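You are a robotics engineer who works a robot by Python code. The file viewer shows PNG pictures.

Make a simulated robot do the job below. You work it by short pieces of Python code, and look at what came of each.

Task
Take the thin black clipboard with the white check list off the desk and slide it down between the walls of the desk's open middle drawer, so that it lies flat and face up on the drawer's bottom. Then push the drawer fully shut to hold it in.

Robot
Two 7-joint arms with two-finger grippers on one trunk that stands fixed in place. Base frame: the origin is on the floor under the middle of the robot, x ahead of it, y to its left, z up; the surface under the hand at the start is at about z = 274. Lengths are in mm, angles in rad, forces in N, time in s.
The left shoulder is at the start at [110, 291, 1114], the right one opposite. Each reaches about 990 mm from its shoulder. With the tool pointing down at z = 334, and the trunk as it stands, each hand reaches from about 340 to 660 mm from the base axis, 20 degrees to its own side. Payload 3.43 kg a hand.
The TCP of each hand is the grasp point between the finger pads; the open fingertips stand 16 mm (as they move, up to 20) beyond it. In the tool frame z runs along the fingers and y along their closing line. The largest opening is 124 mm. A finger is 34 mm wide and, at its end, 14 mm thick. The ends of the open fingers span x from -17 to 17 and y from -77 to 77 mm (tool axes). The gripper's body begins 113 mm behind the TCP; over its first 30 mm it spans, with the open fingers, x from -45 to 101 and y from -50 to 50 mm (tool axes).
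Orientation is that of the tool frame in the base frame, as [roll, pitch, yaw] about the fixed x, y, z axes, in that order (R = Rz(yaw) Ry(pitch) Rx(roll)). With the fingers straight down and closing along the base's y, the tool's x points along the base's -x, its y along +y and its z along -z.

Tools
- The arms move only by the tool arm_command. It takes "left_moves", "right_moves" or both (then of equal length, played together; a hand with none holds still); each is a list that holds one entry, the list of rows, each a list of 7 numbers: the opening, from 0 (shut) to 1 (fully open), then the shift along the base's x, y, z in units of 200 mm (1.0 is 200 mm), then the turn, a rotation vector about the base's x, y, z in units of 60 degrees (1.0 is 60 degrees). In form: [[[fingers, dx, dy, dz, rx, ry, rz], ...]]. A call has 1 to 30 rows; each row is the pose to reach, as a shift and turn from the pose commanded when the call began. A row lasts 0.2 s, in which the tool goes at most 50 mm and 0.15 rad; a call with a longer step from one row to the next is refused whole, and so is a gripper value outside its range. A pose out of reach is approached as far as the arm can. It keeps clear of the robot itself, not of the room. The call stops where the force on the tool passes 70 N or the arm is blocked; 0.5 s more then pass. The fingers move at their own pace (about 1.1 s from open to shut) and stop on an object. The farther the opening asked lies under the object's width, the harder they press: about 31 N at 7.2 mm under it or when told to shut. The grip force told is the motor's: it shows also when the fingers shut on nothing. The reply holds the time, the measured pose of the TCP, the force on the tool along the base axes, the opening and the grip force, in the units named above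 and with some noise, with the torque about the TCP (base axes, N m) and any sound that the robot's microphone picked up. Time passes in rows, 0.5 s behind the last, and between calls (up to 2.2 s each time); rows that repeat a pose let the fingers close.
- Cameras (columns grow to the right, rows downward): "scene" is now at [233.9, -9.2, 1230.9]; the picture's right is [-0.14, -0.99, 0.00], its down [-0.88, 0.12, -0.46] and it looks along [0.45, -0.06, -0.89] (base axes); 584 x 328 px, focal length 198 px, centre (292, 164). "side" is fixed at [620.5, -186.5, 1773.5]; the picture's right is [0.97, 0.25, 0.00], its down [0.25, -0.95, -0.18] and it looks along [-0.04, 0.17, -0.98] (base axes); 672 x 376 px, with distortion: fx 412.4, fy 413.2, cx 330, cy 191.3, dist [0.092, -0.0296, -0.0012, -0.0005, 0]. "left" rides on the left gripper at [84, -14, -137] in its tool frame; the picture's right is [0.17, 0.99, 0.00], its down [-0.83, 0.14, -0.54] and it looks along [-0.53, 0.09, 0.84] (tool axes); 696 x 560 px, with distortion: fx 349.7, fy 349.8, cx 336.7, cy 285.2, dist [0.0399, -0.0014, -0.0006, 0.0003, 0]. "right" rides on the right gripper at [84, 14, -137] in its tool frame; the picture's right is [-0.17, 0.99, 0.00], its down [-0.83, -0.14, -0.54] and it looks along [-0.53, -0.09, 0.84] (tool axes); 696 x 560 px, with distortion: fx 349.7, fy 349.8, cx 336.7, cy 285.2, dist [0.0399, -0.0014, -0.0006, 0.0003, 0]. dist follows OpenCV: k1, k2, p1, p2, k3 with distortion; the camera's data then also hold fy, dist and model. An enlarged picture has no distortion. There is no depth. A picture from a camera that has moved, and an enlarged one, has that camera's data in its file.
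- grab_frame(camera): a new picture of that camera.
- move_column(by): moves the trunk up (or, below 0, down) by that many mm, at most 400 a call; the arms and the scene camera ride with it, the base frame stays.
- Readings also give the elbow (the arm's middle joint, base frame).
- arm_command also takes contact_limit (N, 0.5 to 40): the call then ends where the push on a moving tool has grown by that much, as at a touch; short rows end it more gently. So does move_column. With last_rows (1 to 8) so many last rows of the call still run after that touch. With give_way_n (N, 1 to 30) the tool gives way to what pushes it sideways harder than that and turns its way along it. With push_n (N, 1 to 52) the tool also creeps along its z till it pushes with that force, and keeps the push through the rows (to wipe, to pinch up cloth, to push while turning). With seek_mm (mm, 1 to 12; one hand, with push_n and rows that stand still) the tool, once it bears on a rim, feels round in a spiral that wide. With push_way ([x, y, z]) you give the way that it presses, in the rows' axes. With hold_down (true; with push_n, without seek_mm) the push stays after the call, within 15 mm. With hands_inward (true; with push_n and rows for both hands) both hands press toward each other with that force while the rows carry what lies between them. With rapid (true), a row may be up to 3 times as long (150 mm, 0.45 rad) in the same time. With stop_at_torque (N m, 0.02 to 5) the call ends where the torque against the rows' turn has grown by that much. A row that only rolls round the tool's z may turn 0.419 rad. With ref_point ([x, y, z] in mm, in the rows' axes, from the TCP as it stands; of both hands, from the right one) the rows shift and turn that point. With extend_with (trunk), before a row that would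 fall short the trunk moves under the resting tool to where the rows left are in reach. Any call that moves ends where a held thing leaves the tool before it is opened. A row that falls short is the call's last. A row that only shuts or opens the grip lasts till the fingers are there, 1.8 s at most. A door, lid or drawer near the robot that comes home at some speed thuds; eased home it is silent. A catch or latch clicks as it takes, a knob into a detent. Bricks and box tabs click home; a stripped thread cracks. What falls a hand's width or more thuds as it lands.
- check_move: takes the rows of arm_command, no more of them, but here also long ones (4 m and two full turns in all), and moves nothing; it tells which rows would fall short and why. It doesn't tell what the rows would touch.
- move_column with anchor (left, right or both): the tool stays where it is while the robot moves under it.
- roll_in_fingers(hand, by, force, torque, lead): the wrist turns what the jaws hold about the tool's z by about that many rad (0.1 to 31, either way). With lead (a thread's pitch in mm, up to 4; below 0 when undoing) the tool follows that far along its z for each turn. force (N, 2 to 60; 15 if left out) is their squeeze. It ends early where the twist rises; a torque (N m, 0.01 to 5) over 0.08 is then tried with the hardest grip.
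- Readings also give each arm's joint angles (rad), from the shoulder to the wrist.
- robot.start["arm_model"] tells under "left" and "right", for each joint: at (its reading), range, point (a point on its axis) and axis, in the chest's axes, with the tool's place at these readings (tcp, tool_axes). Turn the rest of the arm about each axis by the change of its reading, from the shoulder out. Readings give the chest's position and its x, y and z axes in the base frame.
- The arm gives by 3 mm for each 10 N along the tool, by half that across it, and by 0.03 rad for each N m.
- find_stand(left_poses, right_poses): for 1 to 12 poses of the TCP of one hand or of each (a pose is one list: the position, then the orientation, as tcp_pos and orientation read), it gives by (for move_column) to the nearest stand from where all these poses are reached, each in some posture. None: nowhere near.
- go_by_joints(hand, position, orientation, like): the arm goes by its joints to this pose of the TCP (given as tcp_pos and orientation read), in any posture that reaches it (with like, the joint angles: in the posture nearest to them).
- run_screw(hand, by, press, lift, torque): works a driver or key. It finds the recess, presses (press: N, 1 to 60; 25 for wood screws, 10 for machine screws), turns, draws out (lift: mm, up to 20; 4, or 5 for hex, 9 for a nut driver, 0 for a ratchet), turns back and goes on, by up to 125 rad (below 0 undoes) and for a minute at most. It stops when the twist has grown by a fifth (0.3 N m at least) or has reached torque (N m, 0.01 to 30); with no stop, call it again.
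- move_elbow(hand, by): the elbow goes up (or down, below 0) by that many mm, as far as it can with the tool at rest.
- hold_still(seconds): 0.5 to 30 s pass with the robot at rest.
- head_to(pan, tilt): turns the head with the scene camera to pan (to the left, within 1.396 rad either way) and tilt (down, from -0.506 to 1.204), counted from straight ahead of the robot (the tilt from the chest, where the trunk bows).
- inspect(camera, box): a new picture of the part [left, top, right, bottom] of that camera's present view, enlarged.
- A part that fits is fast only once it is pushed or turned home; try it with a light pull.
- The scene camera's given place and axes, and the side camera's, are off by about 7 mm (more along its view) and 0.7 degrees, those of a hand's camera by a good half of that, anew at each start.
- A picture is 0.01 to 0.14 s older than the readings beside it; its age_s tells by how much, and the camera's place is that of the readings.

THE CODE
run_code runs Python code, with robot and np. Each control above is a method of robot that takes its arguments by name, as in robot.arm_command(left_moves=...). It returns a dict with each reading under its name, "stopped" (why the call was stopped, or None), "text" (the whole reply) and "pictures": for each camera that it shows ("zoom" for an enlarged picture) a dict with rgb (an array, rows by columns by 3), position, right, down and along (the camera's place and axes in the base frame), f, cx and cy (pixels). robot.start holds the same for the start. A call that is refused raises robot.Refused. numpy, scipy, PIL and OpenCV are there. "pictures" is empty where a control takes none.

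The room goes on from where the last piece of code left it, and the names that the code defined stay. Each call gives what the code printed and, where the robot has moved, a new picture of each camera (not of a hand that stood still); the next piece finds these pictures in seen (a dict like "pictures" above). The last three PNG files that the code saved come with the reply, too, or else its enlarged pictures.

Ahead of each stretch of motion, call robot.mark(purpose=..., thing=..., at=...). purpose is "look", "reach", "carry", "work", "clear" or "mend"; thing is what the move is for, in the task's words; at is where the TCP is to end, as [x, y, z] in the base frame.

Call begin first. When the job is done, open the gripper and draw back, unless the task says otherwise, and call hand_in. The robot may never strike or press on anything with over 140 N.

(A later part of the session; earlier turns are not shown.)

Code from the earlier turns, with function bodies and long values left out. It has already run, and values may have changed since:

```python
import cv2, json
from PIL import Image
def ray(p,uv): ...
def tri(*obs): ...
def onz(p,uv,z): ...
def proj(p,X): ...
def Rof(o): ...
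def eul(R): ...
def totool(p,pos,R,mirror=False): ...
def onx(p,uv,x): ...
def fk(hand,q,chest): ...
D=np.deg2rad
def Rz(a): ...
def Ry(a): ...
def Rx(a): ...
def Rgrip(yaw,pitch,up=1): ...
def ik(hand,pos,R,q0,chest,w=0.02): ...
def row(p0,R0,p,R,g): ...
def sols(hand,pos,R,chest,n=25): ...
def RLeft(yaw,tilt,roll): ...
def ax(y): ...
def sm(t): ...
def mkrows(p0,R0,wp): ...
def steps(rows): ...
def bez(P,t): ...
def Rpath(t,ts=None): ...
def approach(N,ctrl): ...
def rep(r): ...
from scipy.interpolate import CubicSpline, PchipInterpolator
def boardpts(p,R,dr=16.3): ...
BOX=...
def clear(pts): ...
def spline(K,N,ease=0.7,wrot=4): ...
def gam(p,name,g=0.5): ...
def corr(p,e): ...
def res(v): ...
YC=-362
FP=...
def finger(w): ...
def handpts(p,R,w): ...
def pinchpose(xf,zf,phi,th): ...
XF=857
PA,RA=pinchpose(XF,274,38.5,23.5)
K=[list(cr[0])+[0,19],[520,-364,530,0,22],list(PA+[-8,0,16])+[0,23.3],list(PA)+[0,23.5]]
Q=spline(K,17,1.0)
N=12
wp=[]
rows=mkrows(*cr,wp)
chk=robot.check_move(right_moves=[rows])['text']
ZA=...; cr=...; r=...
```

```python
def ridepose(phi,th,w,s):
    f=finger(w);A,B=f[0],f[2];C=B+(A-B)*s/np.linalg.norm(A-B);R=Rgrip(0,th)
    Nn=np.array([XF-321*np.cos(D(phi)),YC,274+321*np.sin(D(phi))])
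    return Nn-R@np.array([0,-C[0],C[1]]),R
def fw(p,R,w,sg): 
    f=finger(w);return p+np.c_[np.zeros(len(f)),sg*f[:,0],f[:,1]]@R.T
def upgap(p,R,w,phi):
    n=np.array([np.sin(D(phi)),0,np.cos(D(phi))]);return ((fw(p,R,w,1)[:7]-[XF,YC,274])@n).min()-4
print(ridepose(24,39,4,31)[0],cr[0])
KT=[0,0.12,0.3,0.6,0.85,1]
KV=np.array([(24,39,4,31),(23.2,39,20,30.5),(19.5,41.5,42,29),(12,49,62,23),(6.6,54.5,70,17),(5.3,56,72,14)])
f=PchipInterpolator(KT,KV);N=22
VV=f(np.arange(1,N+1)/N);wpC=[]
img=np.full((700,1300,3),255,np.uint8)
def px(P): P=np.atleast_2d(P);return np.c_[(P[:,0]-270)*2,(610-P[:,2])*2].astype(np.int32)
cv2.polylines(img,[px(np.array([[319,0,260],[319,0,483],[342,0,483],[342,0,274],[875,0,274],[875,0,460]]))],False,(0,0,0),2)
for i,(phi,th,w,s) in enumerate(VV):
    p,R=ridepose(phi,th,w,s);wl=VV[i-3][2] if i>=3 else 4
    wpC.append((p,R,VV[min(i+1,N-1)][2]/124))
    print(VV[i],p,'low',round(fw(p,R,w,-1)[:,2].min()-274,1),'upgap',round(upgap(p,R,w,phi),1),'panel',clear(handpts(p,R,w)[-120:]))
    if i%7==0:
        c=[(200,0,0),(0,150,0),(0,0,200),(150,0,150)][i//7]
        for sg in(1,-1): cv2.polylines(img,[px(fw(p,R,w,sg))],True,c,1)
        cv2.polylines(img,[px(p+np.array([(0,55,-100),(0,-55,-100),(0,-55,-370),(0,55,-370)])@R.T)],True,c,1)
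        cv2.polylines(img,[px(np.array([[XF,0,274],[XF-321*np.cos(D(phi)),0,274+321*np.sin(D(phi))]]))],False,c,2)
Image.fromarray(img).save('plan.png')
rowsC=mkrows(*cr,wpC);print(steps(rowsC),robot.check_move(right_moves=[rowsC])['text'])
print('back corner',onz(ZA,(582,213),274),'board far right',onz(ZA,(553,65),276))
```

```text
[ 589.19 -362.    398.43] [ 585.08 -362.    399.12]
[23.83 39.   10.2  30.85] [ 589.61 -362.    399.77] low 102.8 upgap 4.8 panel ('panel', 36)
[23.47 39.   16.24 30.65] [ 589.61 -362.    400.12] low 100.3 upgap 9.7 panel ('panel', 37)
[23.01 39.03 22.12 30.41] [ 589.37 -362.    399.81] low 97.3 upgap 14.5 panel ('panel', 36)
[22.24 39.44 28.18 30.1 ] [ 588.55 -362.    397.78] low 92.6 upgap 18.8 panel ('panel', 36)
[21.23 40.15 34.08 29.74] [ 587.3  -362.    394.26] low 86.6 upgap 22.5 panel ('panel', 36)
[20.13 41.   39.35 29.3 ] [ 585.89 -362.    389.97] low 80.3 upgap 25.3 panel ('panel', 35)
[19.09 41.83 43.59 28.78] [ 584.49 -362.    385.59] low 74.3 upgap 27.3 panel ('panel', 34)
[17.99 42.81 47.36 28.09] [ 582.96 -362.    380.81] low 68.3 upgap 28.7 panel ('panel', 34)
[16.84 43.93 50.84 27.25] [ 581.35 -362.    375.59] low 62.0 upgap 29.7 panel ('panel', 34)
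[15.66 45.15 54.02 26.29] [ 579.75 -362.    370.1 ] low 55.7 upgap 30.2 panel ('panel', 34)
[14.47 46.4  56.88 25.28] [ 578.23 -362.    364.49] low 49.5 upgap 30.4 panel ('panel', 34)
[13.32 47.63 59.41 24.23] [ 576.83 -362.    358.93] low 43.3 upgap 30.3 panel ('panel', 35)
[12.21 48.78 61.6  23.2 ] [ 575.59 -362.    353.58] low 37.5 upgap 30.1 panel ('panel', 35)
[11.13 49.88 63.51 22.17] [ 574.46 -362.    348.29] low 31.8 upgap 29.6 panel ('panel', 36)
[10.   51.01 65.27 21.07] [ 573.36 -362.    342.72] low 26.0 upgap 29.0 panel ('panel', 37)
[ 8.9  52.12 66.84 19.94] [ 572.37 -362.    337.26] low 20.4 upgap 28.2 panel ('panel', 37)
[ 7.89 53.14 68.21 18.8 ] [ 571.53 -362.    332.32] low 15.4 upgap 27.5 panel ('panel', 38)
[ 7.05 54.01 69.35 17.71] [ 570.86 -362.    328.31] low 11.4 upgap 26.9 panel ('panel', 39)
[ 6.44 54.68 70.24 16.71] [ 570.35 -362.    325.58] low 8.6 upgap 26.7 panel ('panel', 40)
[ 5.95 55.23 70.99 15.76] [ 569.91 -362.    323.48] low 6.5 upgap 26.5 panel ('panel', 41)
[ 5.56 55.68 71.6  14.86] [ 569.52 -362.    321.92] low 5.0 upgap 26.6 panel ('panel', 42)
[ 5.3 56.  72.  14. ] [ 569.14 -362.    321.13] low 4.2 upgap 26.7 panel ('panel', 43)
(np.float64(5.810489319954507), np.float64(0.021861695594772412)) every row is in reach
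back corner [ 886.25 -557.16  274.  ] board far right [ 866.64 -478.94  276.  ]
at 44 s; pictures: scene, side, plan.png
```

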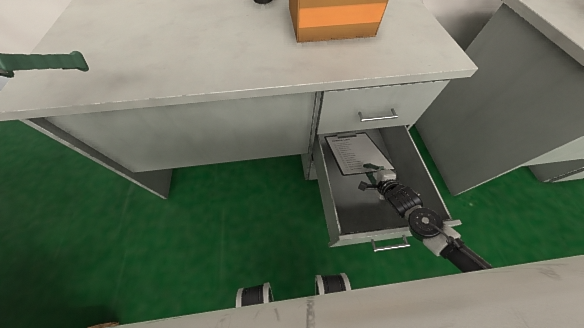

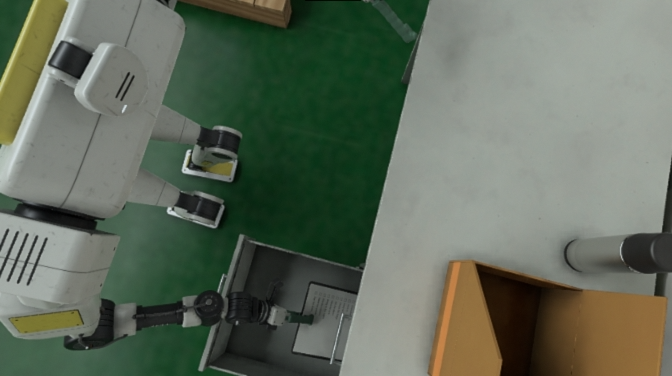

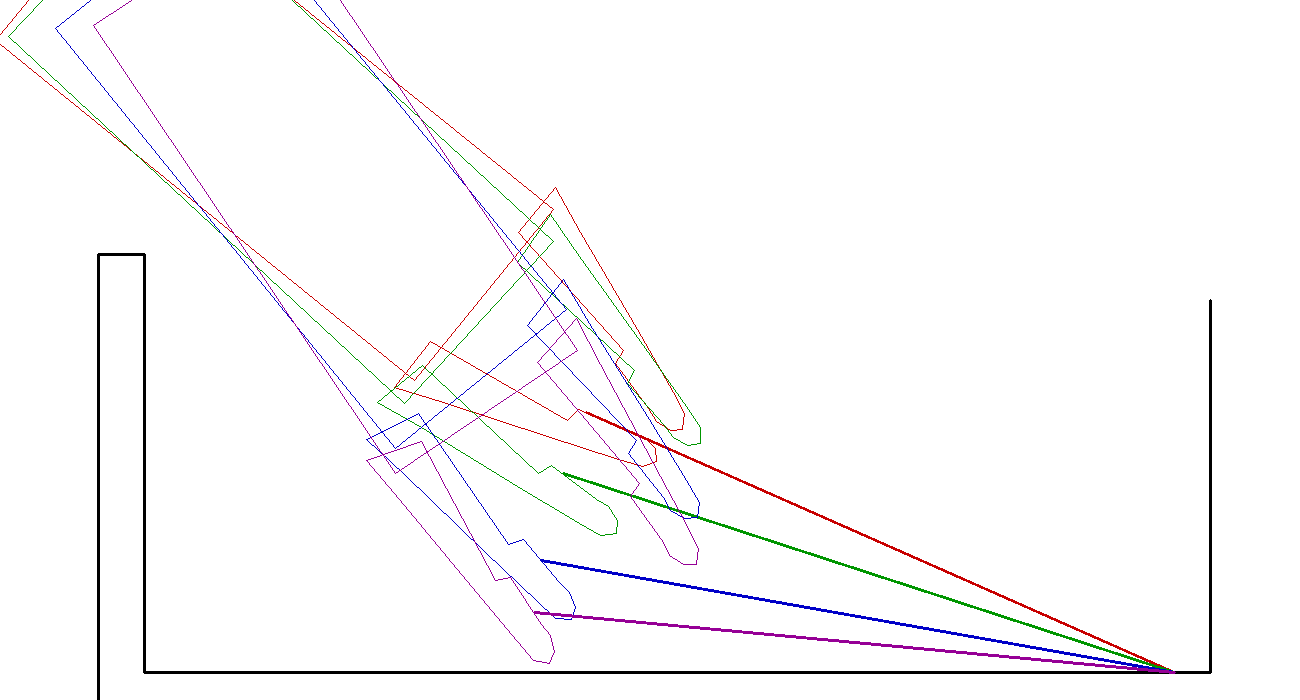

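```python
wp=[(p+[-3.5,0,1.5*(i+1)/len(wpC)],R,g) for i,(p,R,g) in enumerate(wpC)]
robot.mark(purpose='carry',thing='clipboard',at=[float(v) for v in wp[-1][0]])
r=robot.arm_command(right_moves=[mkrows(*cr,wp)],contact_limit=9);rep(r)
cr=wp[-1][:2] if r['stopped'] is None else (np.array(r['right_tcp_pos']),Rof(r['right_orientation']))
za=robot.inspect(camera='right',box=[170,190,470,430]);ZA=za['pictures']['zoom'];gam(ZA,'a.png',0.7)
```

```text
time: 49.1
right_tcp_pos: [566.5, -362.1, 322.5]
right_orientation: [2.545, -0.001, 1.575]
right_wrist_force: [-0.7, -1.1, 0.2]
right_torque: [0.03, 0.02, 0.02]
right_opening: 71.1
right_grip_force: 0.0
right_joint angles: [0.606, 0.471, -0.37, 1.489, -0.105, -0.656, 2.217]
right_elbow: [119.8, -453.8, 679.7]
right joints allow a turn about the tool's z of: [1.396, -6.283]
trunk travel left (down, up): [-182.0, 409.0]
chest position: [118.5, 1.0, 1041.9]
chest axes: [[0.7493, 0.0, -0.6622], [0.0, 1.0, 0.0], [0.6622, 0.0, 0.7493]]
at 49 s; pictures: scene, right, side, a.png
```

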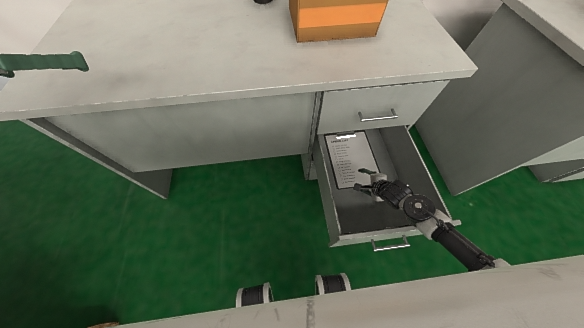

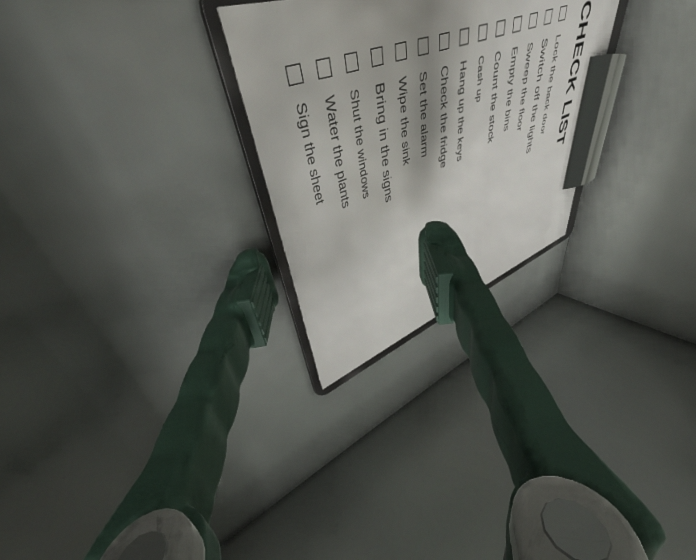

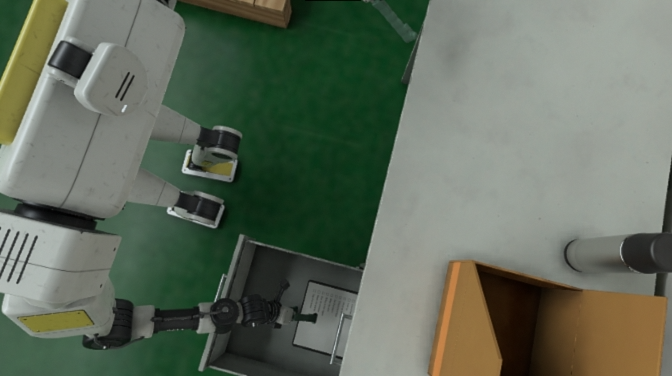

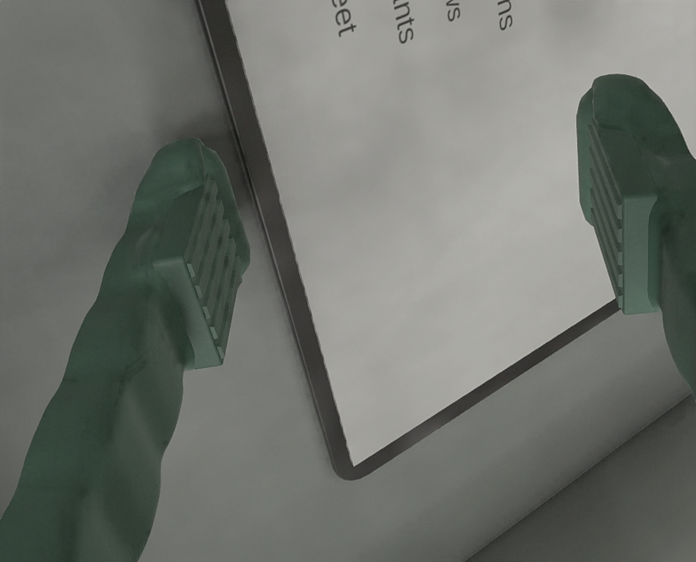

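```python
R5=seen['right']
a,b,c=[onz(R5,q,277.5) for q in [(218,6),(322,389),(566,235)]];print(a,b,c,np.linalg.norm(a-b),np.linalg.norm(b-c))
print('back corner',onz(R5,(558,294),274),'far corner',onz(R5,(572,236),276))
BOX['mhandle']=([276,-430,366],[320,-294,383])
K=[list(cr[0])+[0,56,.58],[515,YC,420,0,54,.5],[420,YC,525,0,44,.2],[315,YC,545,0,34,0],[266,YC,500,0,31,0],[284,YC,442,0,31,0]]
Q=spline(K,23,0.8);wpO=[(k[:3],Rgrip(k[3],k[4]),max(0,k[5])) for k in Q]
for p,R,g in wpO: print(p,round(g,2),clear(handpts(p,R,max(4,g*124+12))))
rowsO=mkrows(*cr,wpO);print(steps(rowsO))
print(robot.check_move(right_moves=[mkrows(*cr,wpO+[(np.array([x,YC,442.]),Rgrip(0,31),0) for x in(400,550,715)])])['text'])
```

```text
[ 562.13 -254.02  277.5 ] [ 561.57 -469.74  277.5 ] [ 870.5  -471.31  277.5 ] 215.72446335216705 308.9321256600621
back corner [ 888.61 -558.35  274.  ] far corner [ 887.35 -479.66  276.  ]
[ 563.12 -362.    328.88] 0.58 ('bottom', 9)
[ 558.85 -362.    338.98] 0.58 ('bottom', 19)
[ 552.82 -362.    352.41] 0.57 ('bottom', 33)
[ 544.97 -362.    368.58] 0.56 ('panel', 47)
[ 535.26 -362.    386.87] 0.54 ('panel', 48)
[ 523.66 -362.    406.58] 0.52 ('panel', 48)
[ 510.2  -362.    427.21] 0.49 ('panel', 48)
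[ 494.77 -362.    450.39] 0.45 ('panel', 38)
[ 477.36 -362.    474.86] 0.39 ('panel', 38)
[ 458.01 -362.    497.86] 0.32 ('panel', 43)
[ 436.82 -362.    516.24] 0.25 ('panel', 42)
[ 413.79 -362.    527.13] 0.18 ('panel', 39)
[ 386.65 -362.    534.82] 0.12 ('panel', 36)
[ 357.6  -362.    540.83] 0.05 ('panel', 34)
[ 330.31 -362.    544.33] 0.01 ('panel', 37)
[ 306.85 -362.    543.52] 0 ('panel', 38)
[ 282.79 -362.    528.3 ] 0 ('panel', 35)
[ 267.69 -362.    507.9 ] 0 ('panel', 37)
[ 266.3  -362.    490.71] 0 ('panel', 30)
[ 268.77 -362.    474.56] 0 ('panel', 26)
[ 273.58 -362.    460.26] 0 ('panel', 22)
[ 279.36 -362.    449.07] 0 ('panel', 16)
[ 284. -362.  442.] 0 ('panel', 11)
(np.float64(30.055139799989767), np.float64(0.05050489648351735))
every row is in reach
at 49 s; pictures: scene, side
```

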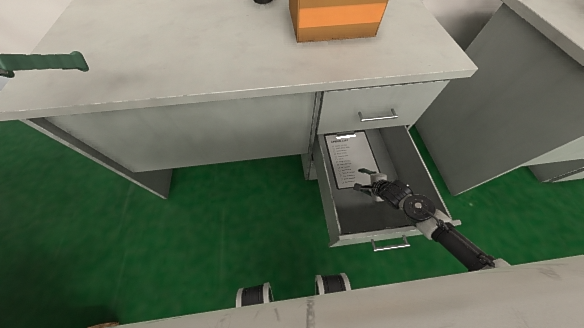

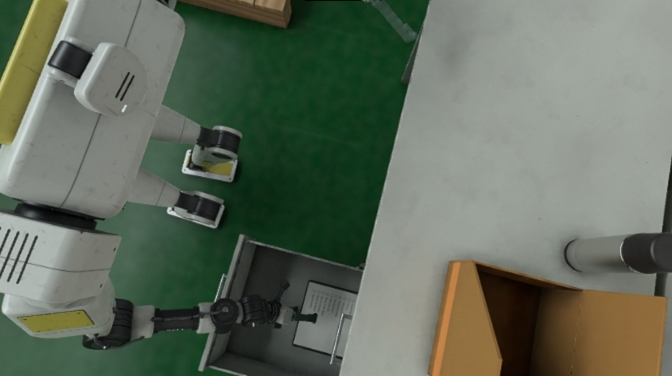

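```python
robot.mark(purpose='reach',thing='middle drawer',at=[284,YC,442])
r=robot.arm_command(right_moves=[rowsO]);rep(r);cr=wpO[-1][:2]
za=robot.inspect(camera='scene',box=[300,100,480,290]);ZA=za['pictures']['zoom']
zb=robot.inspect(camera='side',box=[160,216,400,376]);ZB=zb['pictures']['zoom']
```

```text
time: 54.0
right_tcp_pos: [283.6, -361.7, 439.6]
right_orientation: [2.112, 0.005, 1.574]
right_wrist_force: [1.5, 1.1, -0.1]
right_torque: [-0.02, -0.04, 0.01]
right_opening: 0.0
right_grip_force: 28.9
right_joint angles: [-0.311, 0.438, -0.244, 1.941, 0.422, 0.106, 1.89]
right_elbow: [-152.0, -448.7, 820.2]
right joints allow a turn about the tool's z of: [1.222, -5.061]
trunk travel left (down, up): [-182.0, 409.0]
chest position: [117.8, -0.5, 1041.0]
chest axes: [[0.7488, 0.0, -0.6628], [0.0, 1.0, 0.0], [0.6628, 0.0, 0.7488]]
at 54 s; pictures: scene, right, side, 118_zoom.png, 119_zoom.png
```

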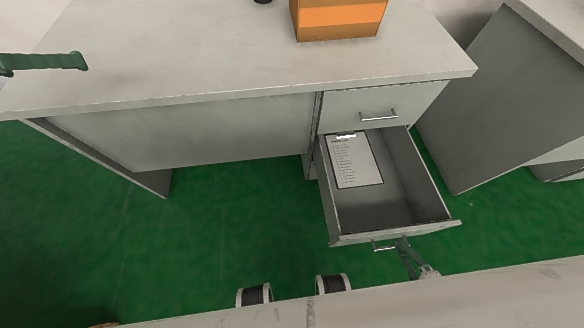

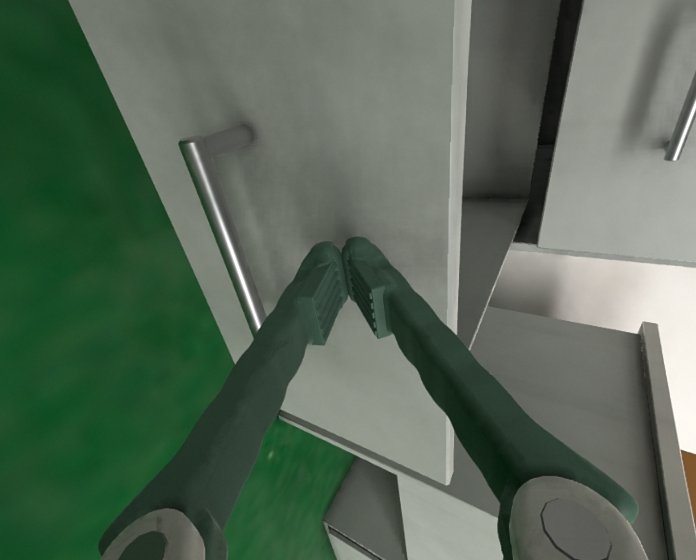

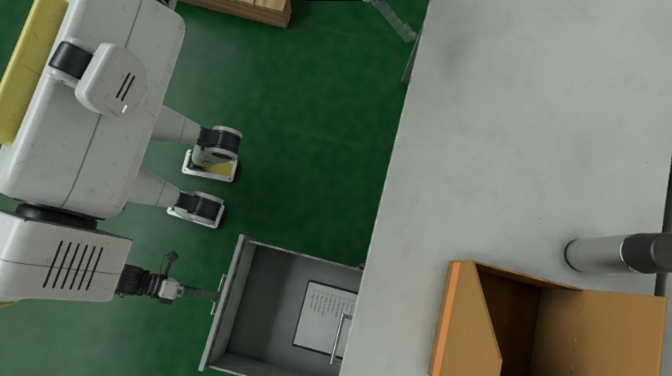

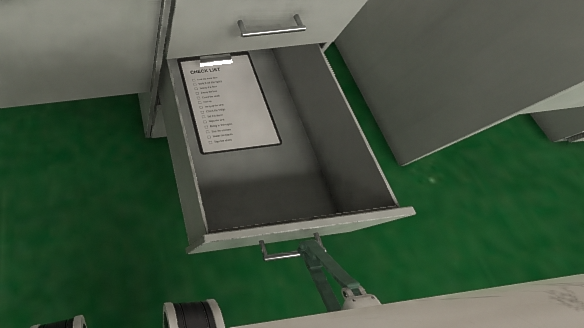

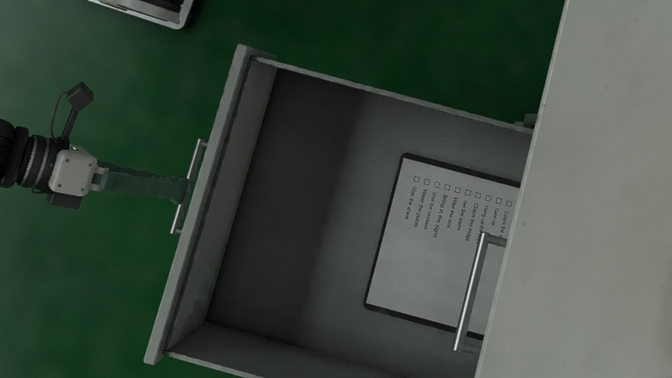

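```python
N=30;P=cr[0]
wp=[(P+[(665-P[0])*sm(i/N),0,0],cr[1],0) for i in range(1,N+1)]
rows=mkrows(*cr,wp);chk=robot.check_move(right_moves=[rows])['text'];print(chk)
if 'every row' in chk:
    robot.mark(purpose='work',thing='middle drawer',at=[700,YC,442])
    r=robot.arm_command(right_moves=[rows]);rep(r);cr=wp[-1][:2]
```

```text
every row is in reach
time: 60.2
right_tcp_pos: [665.4, -362.2, 440.6]
right_orientation: [2.116, 0.004, 1.572]
right_wrist_force: [-3.2, 0.1, -0.1]
right_torque: [-0.01, -0.04, 0.01]
right_opening: 0.0
right_grip_force: 29.5
right_joint angles: [0.606, 0.389, -0.262, 1.58, 0.093, -0.401, 1.988]
right_elbow: [119.8, -425.3, 667.5]
right joints allow a turn about the tool's z of: [1.396, -6.283]
trunk travel left (down, up): [-182.0, 409.0]
chest position: [117.5, -0.5, 1041.4]
chest axes: [[0.7492, 0.0, -0.6624], [0.0, 1.0, 0.0], [0.6624, 0.0, 0.7492]]
at 60 s; pictures: scene, right, side
```

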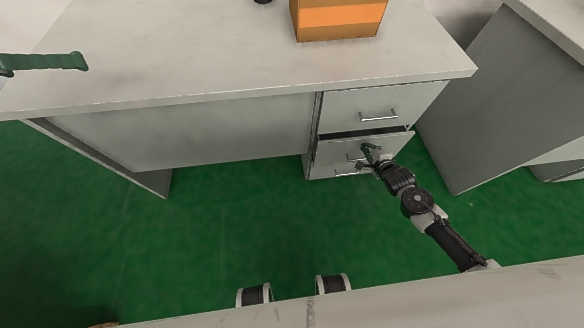

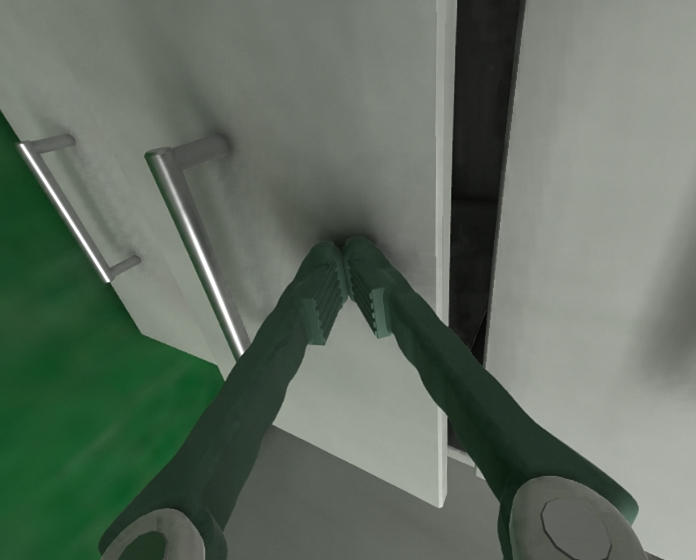

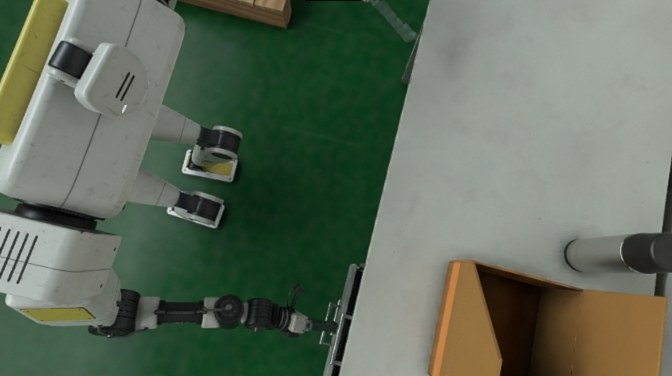

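```python
ds=np.cumsum([3,5,5,5,4,3,3]+[2]*13)
wp=[(cr[0]+[d,0,0],cr[1],0) for d in ds]
r=robot.arm_command(right_moves=[mkrows(*cr,wp)],contact_limit=14);rep(r)
za=robot.inspect(camera='right',box=[380,330,580,540]);ZA=za['pictures']['zoom']
zb=robot.inspect(camera='scene',box=[290,80,460,200]);ZB=zb['pictures']['zoom']
zc=robot.inspect(camera='side',box=[280,250,400,376]);ZC=zc['pictures']['zoom']
```

```text
time: 63.7
right_tcp_pos: [702.0, -362.5, 439.7]
right_orientation: [2.114, 0.005, 1.573]
right_wrist_force: [-2.4, 0.0, -0.1]
right_torque: [0.0, 0.01, 0.02]
right_opening: 0.0
right_grip_force: 29.1
right_joint angles: [0.698, 0.374, -0.272, 1.489, 0.066, -0.396, 1.995]
right_elbow: [154.6, -422.8, 665.7]
right joints allow a turn about the tool's z of: [1.396, -6.283]
trunk travel left (down, up): [-181.0, 409.0]
chest position: [117.4, -0.5, 1041.3]
chest axes: [[0.7492, 0.0, -0.6624], [0.0, 1.0, 0.0], [0.6624, 0.0, 0.7492]]
heard: thud
stopped in row 15 (right hand): the force on the tool changed by as much as was asked; the commanded pose now lies on the row's line, as far along as the tool got
at 64 s; pictures: scene, right, side, 125_zoom.png, 126_zoom.png, 127_zoom.png
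```

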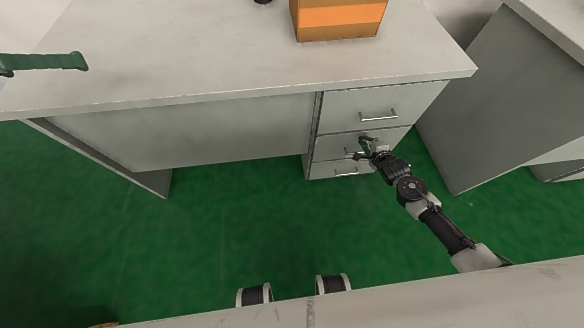

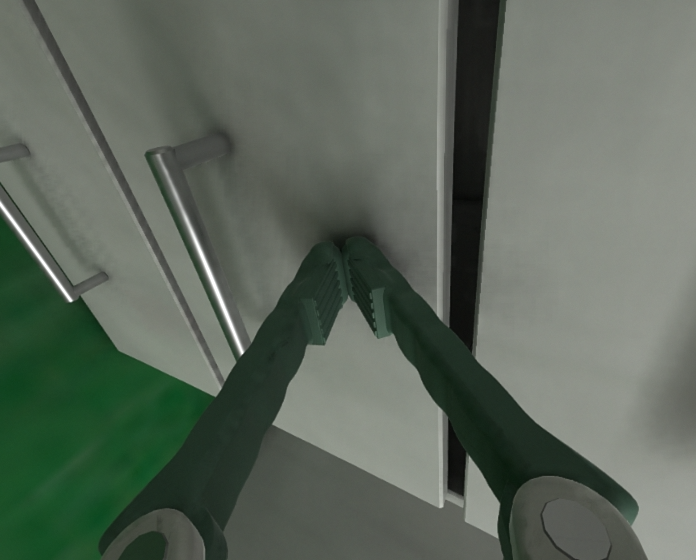

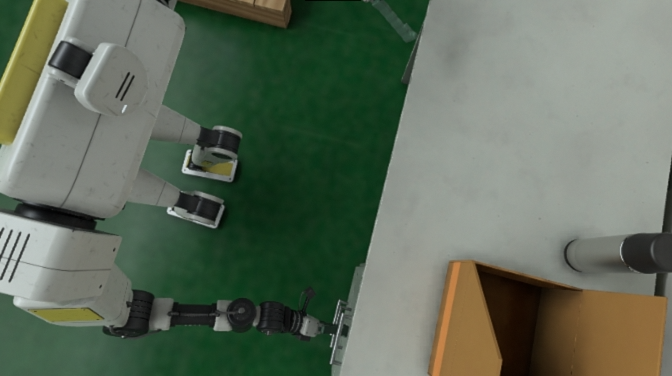

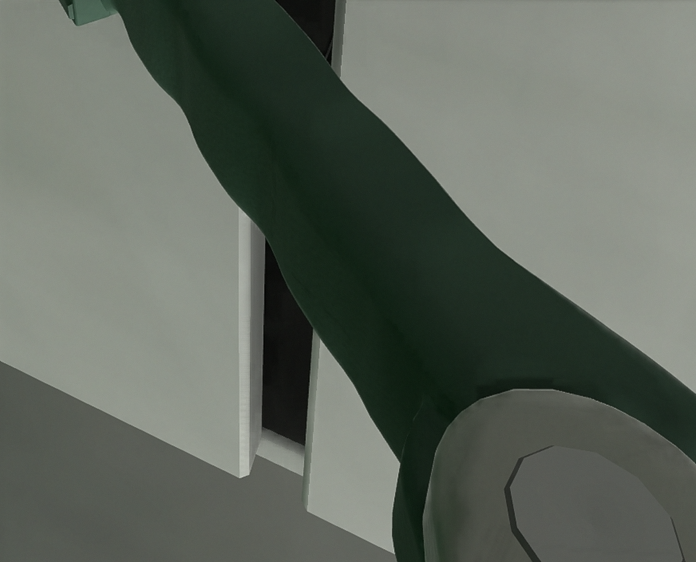

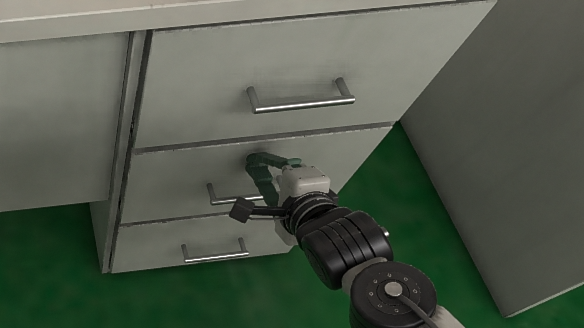

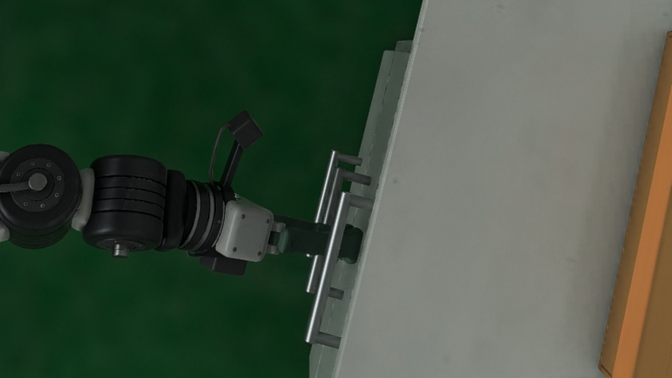

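```python
cr=(np.array(r['right_tcp_pos']),cr[1])
N=11;wp=[]
for i in range(1,N+1):
    s=sm(i/N);wp.append((cr[0]+np.array([-150,0,75])*s,cr[1],float(np.clip((i-3)/7,0,1))))
rows=mkrows(*cr,wp);chk=robot.check_move(right_moves=[rows])['text'];print(chk)
if 'every row' in chk:
    robot.mark(purpose='clear',thing='middle drawer',at=[float(v) for v in wp[-1][0]])
    r=robot.arm_command(right_moves=[rows]);rep(r)
    zb=robot.inspect(camera='scene',box=[290,80,460,200]);ZB=zb['pictures']['zoom']
    zc=robot.inspect(camera='side',box=[280,250,400,376]);ZC=zc['pictures']['zoom']
```

```text
every row is in reach
time: 66.3
right_tcp_pos: [552.2, -362.3, 516.4]
right_orientation: [2.108, -0.002, 1.573]
right_wrist_force: [0.0, 0.2, -0.5]
right_torque: [-0.01, 0.01, 0.0]
right_opening: 124.2
right_grip_force: 0.1
right_joint angles: [0.258, 0.49, -0.188, 2.037, 0.176, -0.522, 1.984]
right_elbow: [6.8, -464.9, 706.9]
right joints allow a turn about the tool's z of: [1.222, -5.236]
trunk travel left (down, up): [-181.0, 409.0]
chest position: [117.8, -0.5, 1040.9]
chest axes: [[0.7488, 0.0, -0.6628], [0.0, 1.0, 0.0], [0.6628, 0.0, 0.7488]]
at 66 s; pictures: scene, right, side, 131_zoom.png, 132_zoom.png
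```

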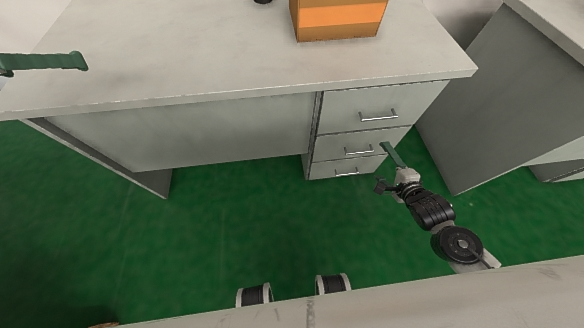

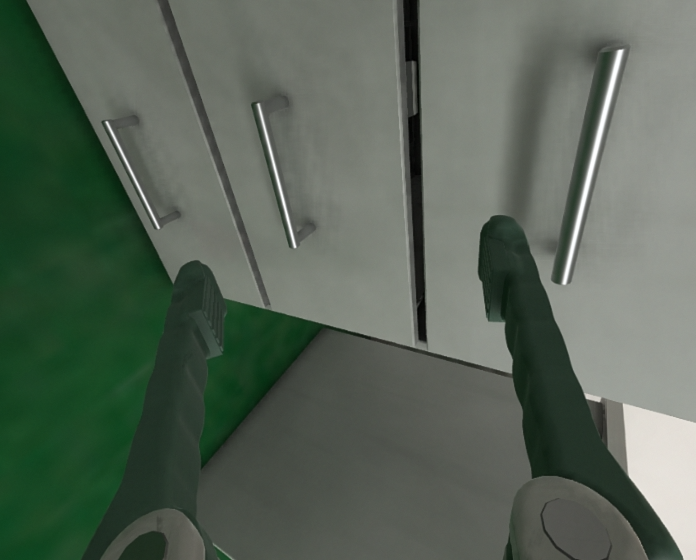

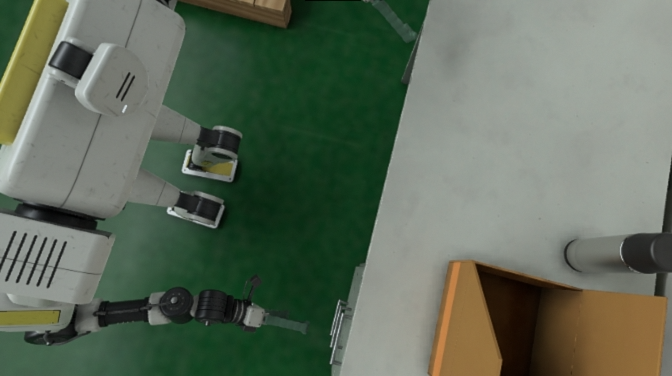

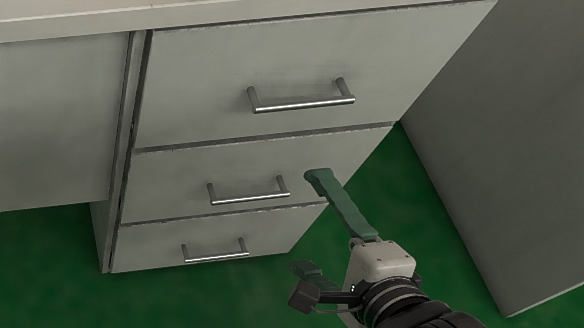

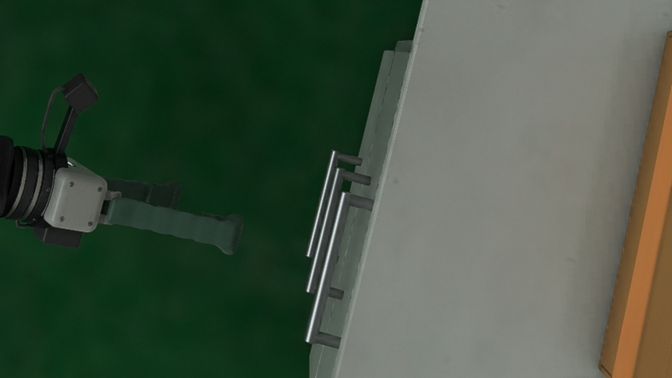

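Request:
hand_in()

```text
Handed in.
```

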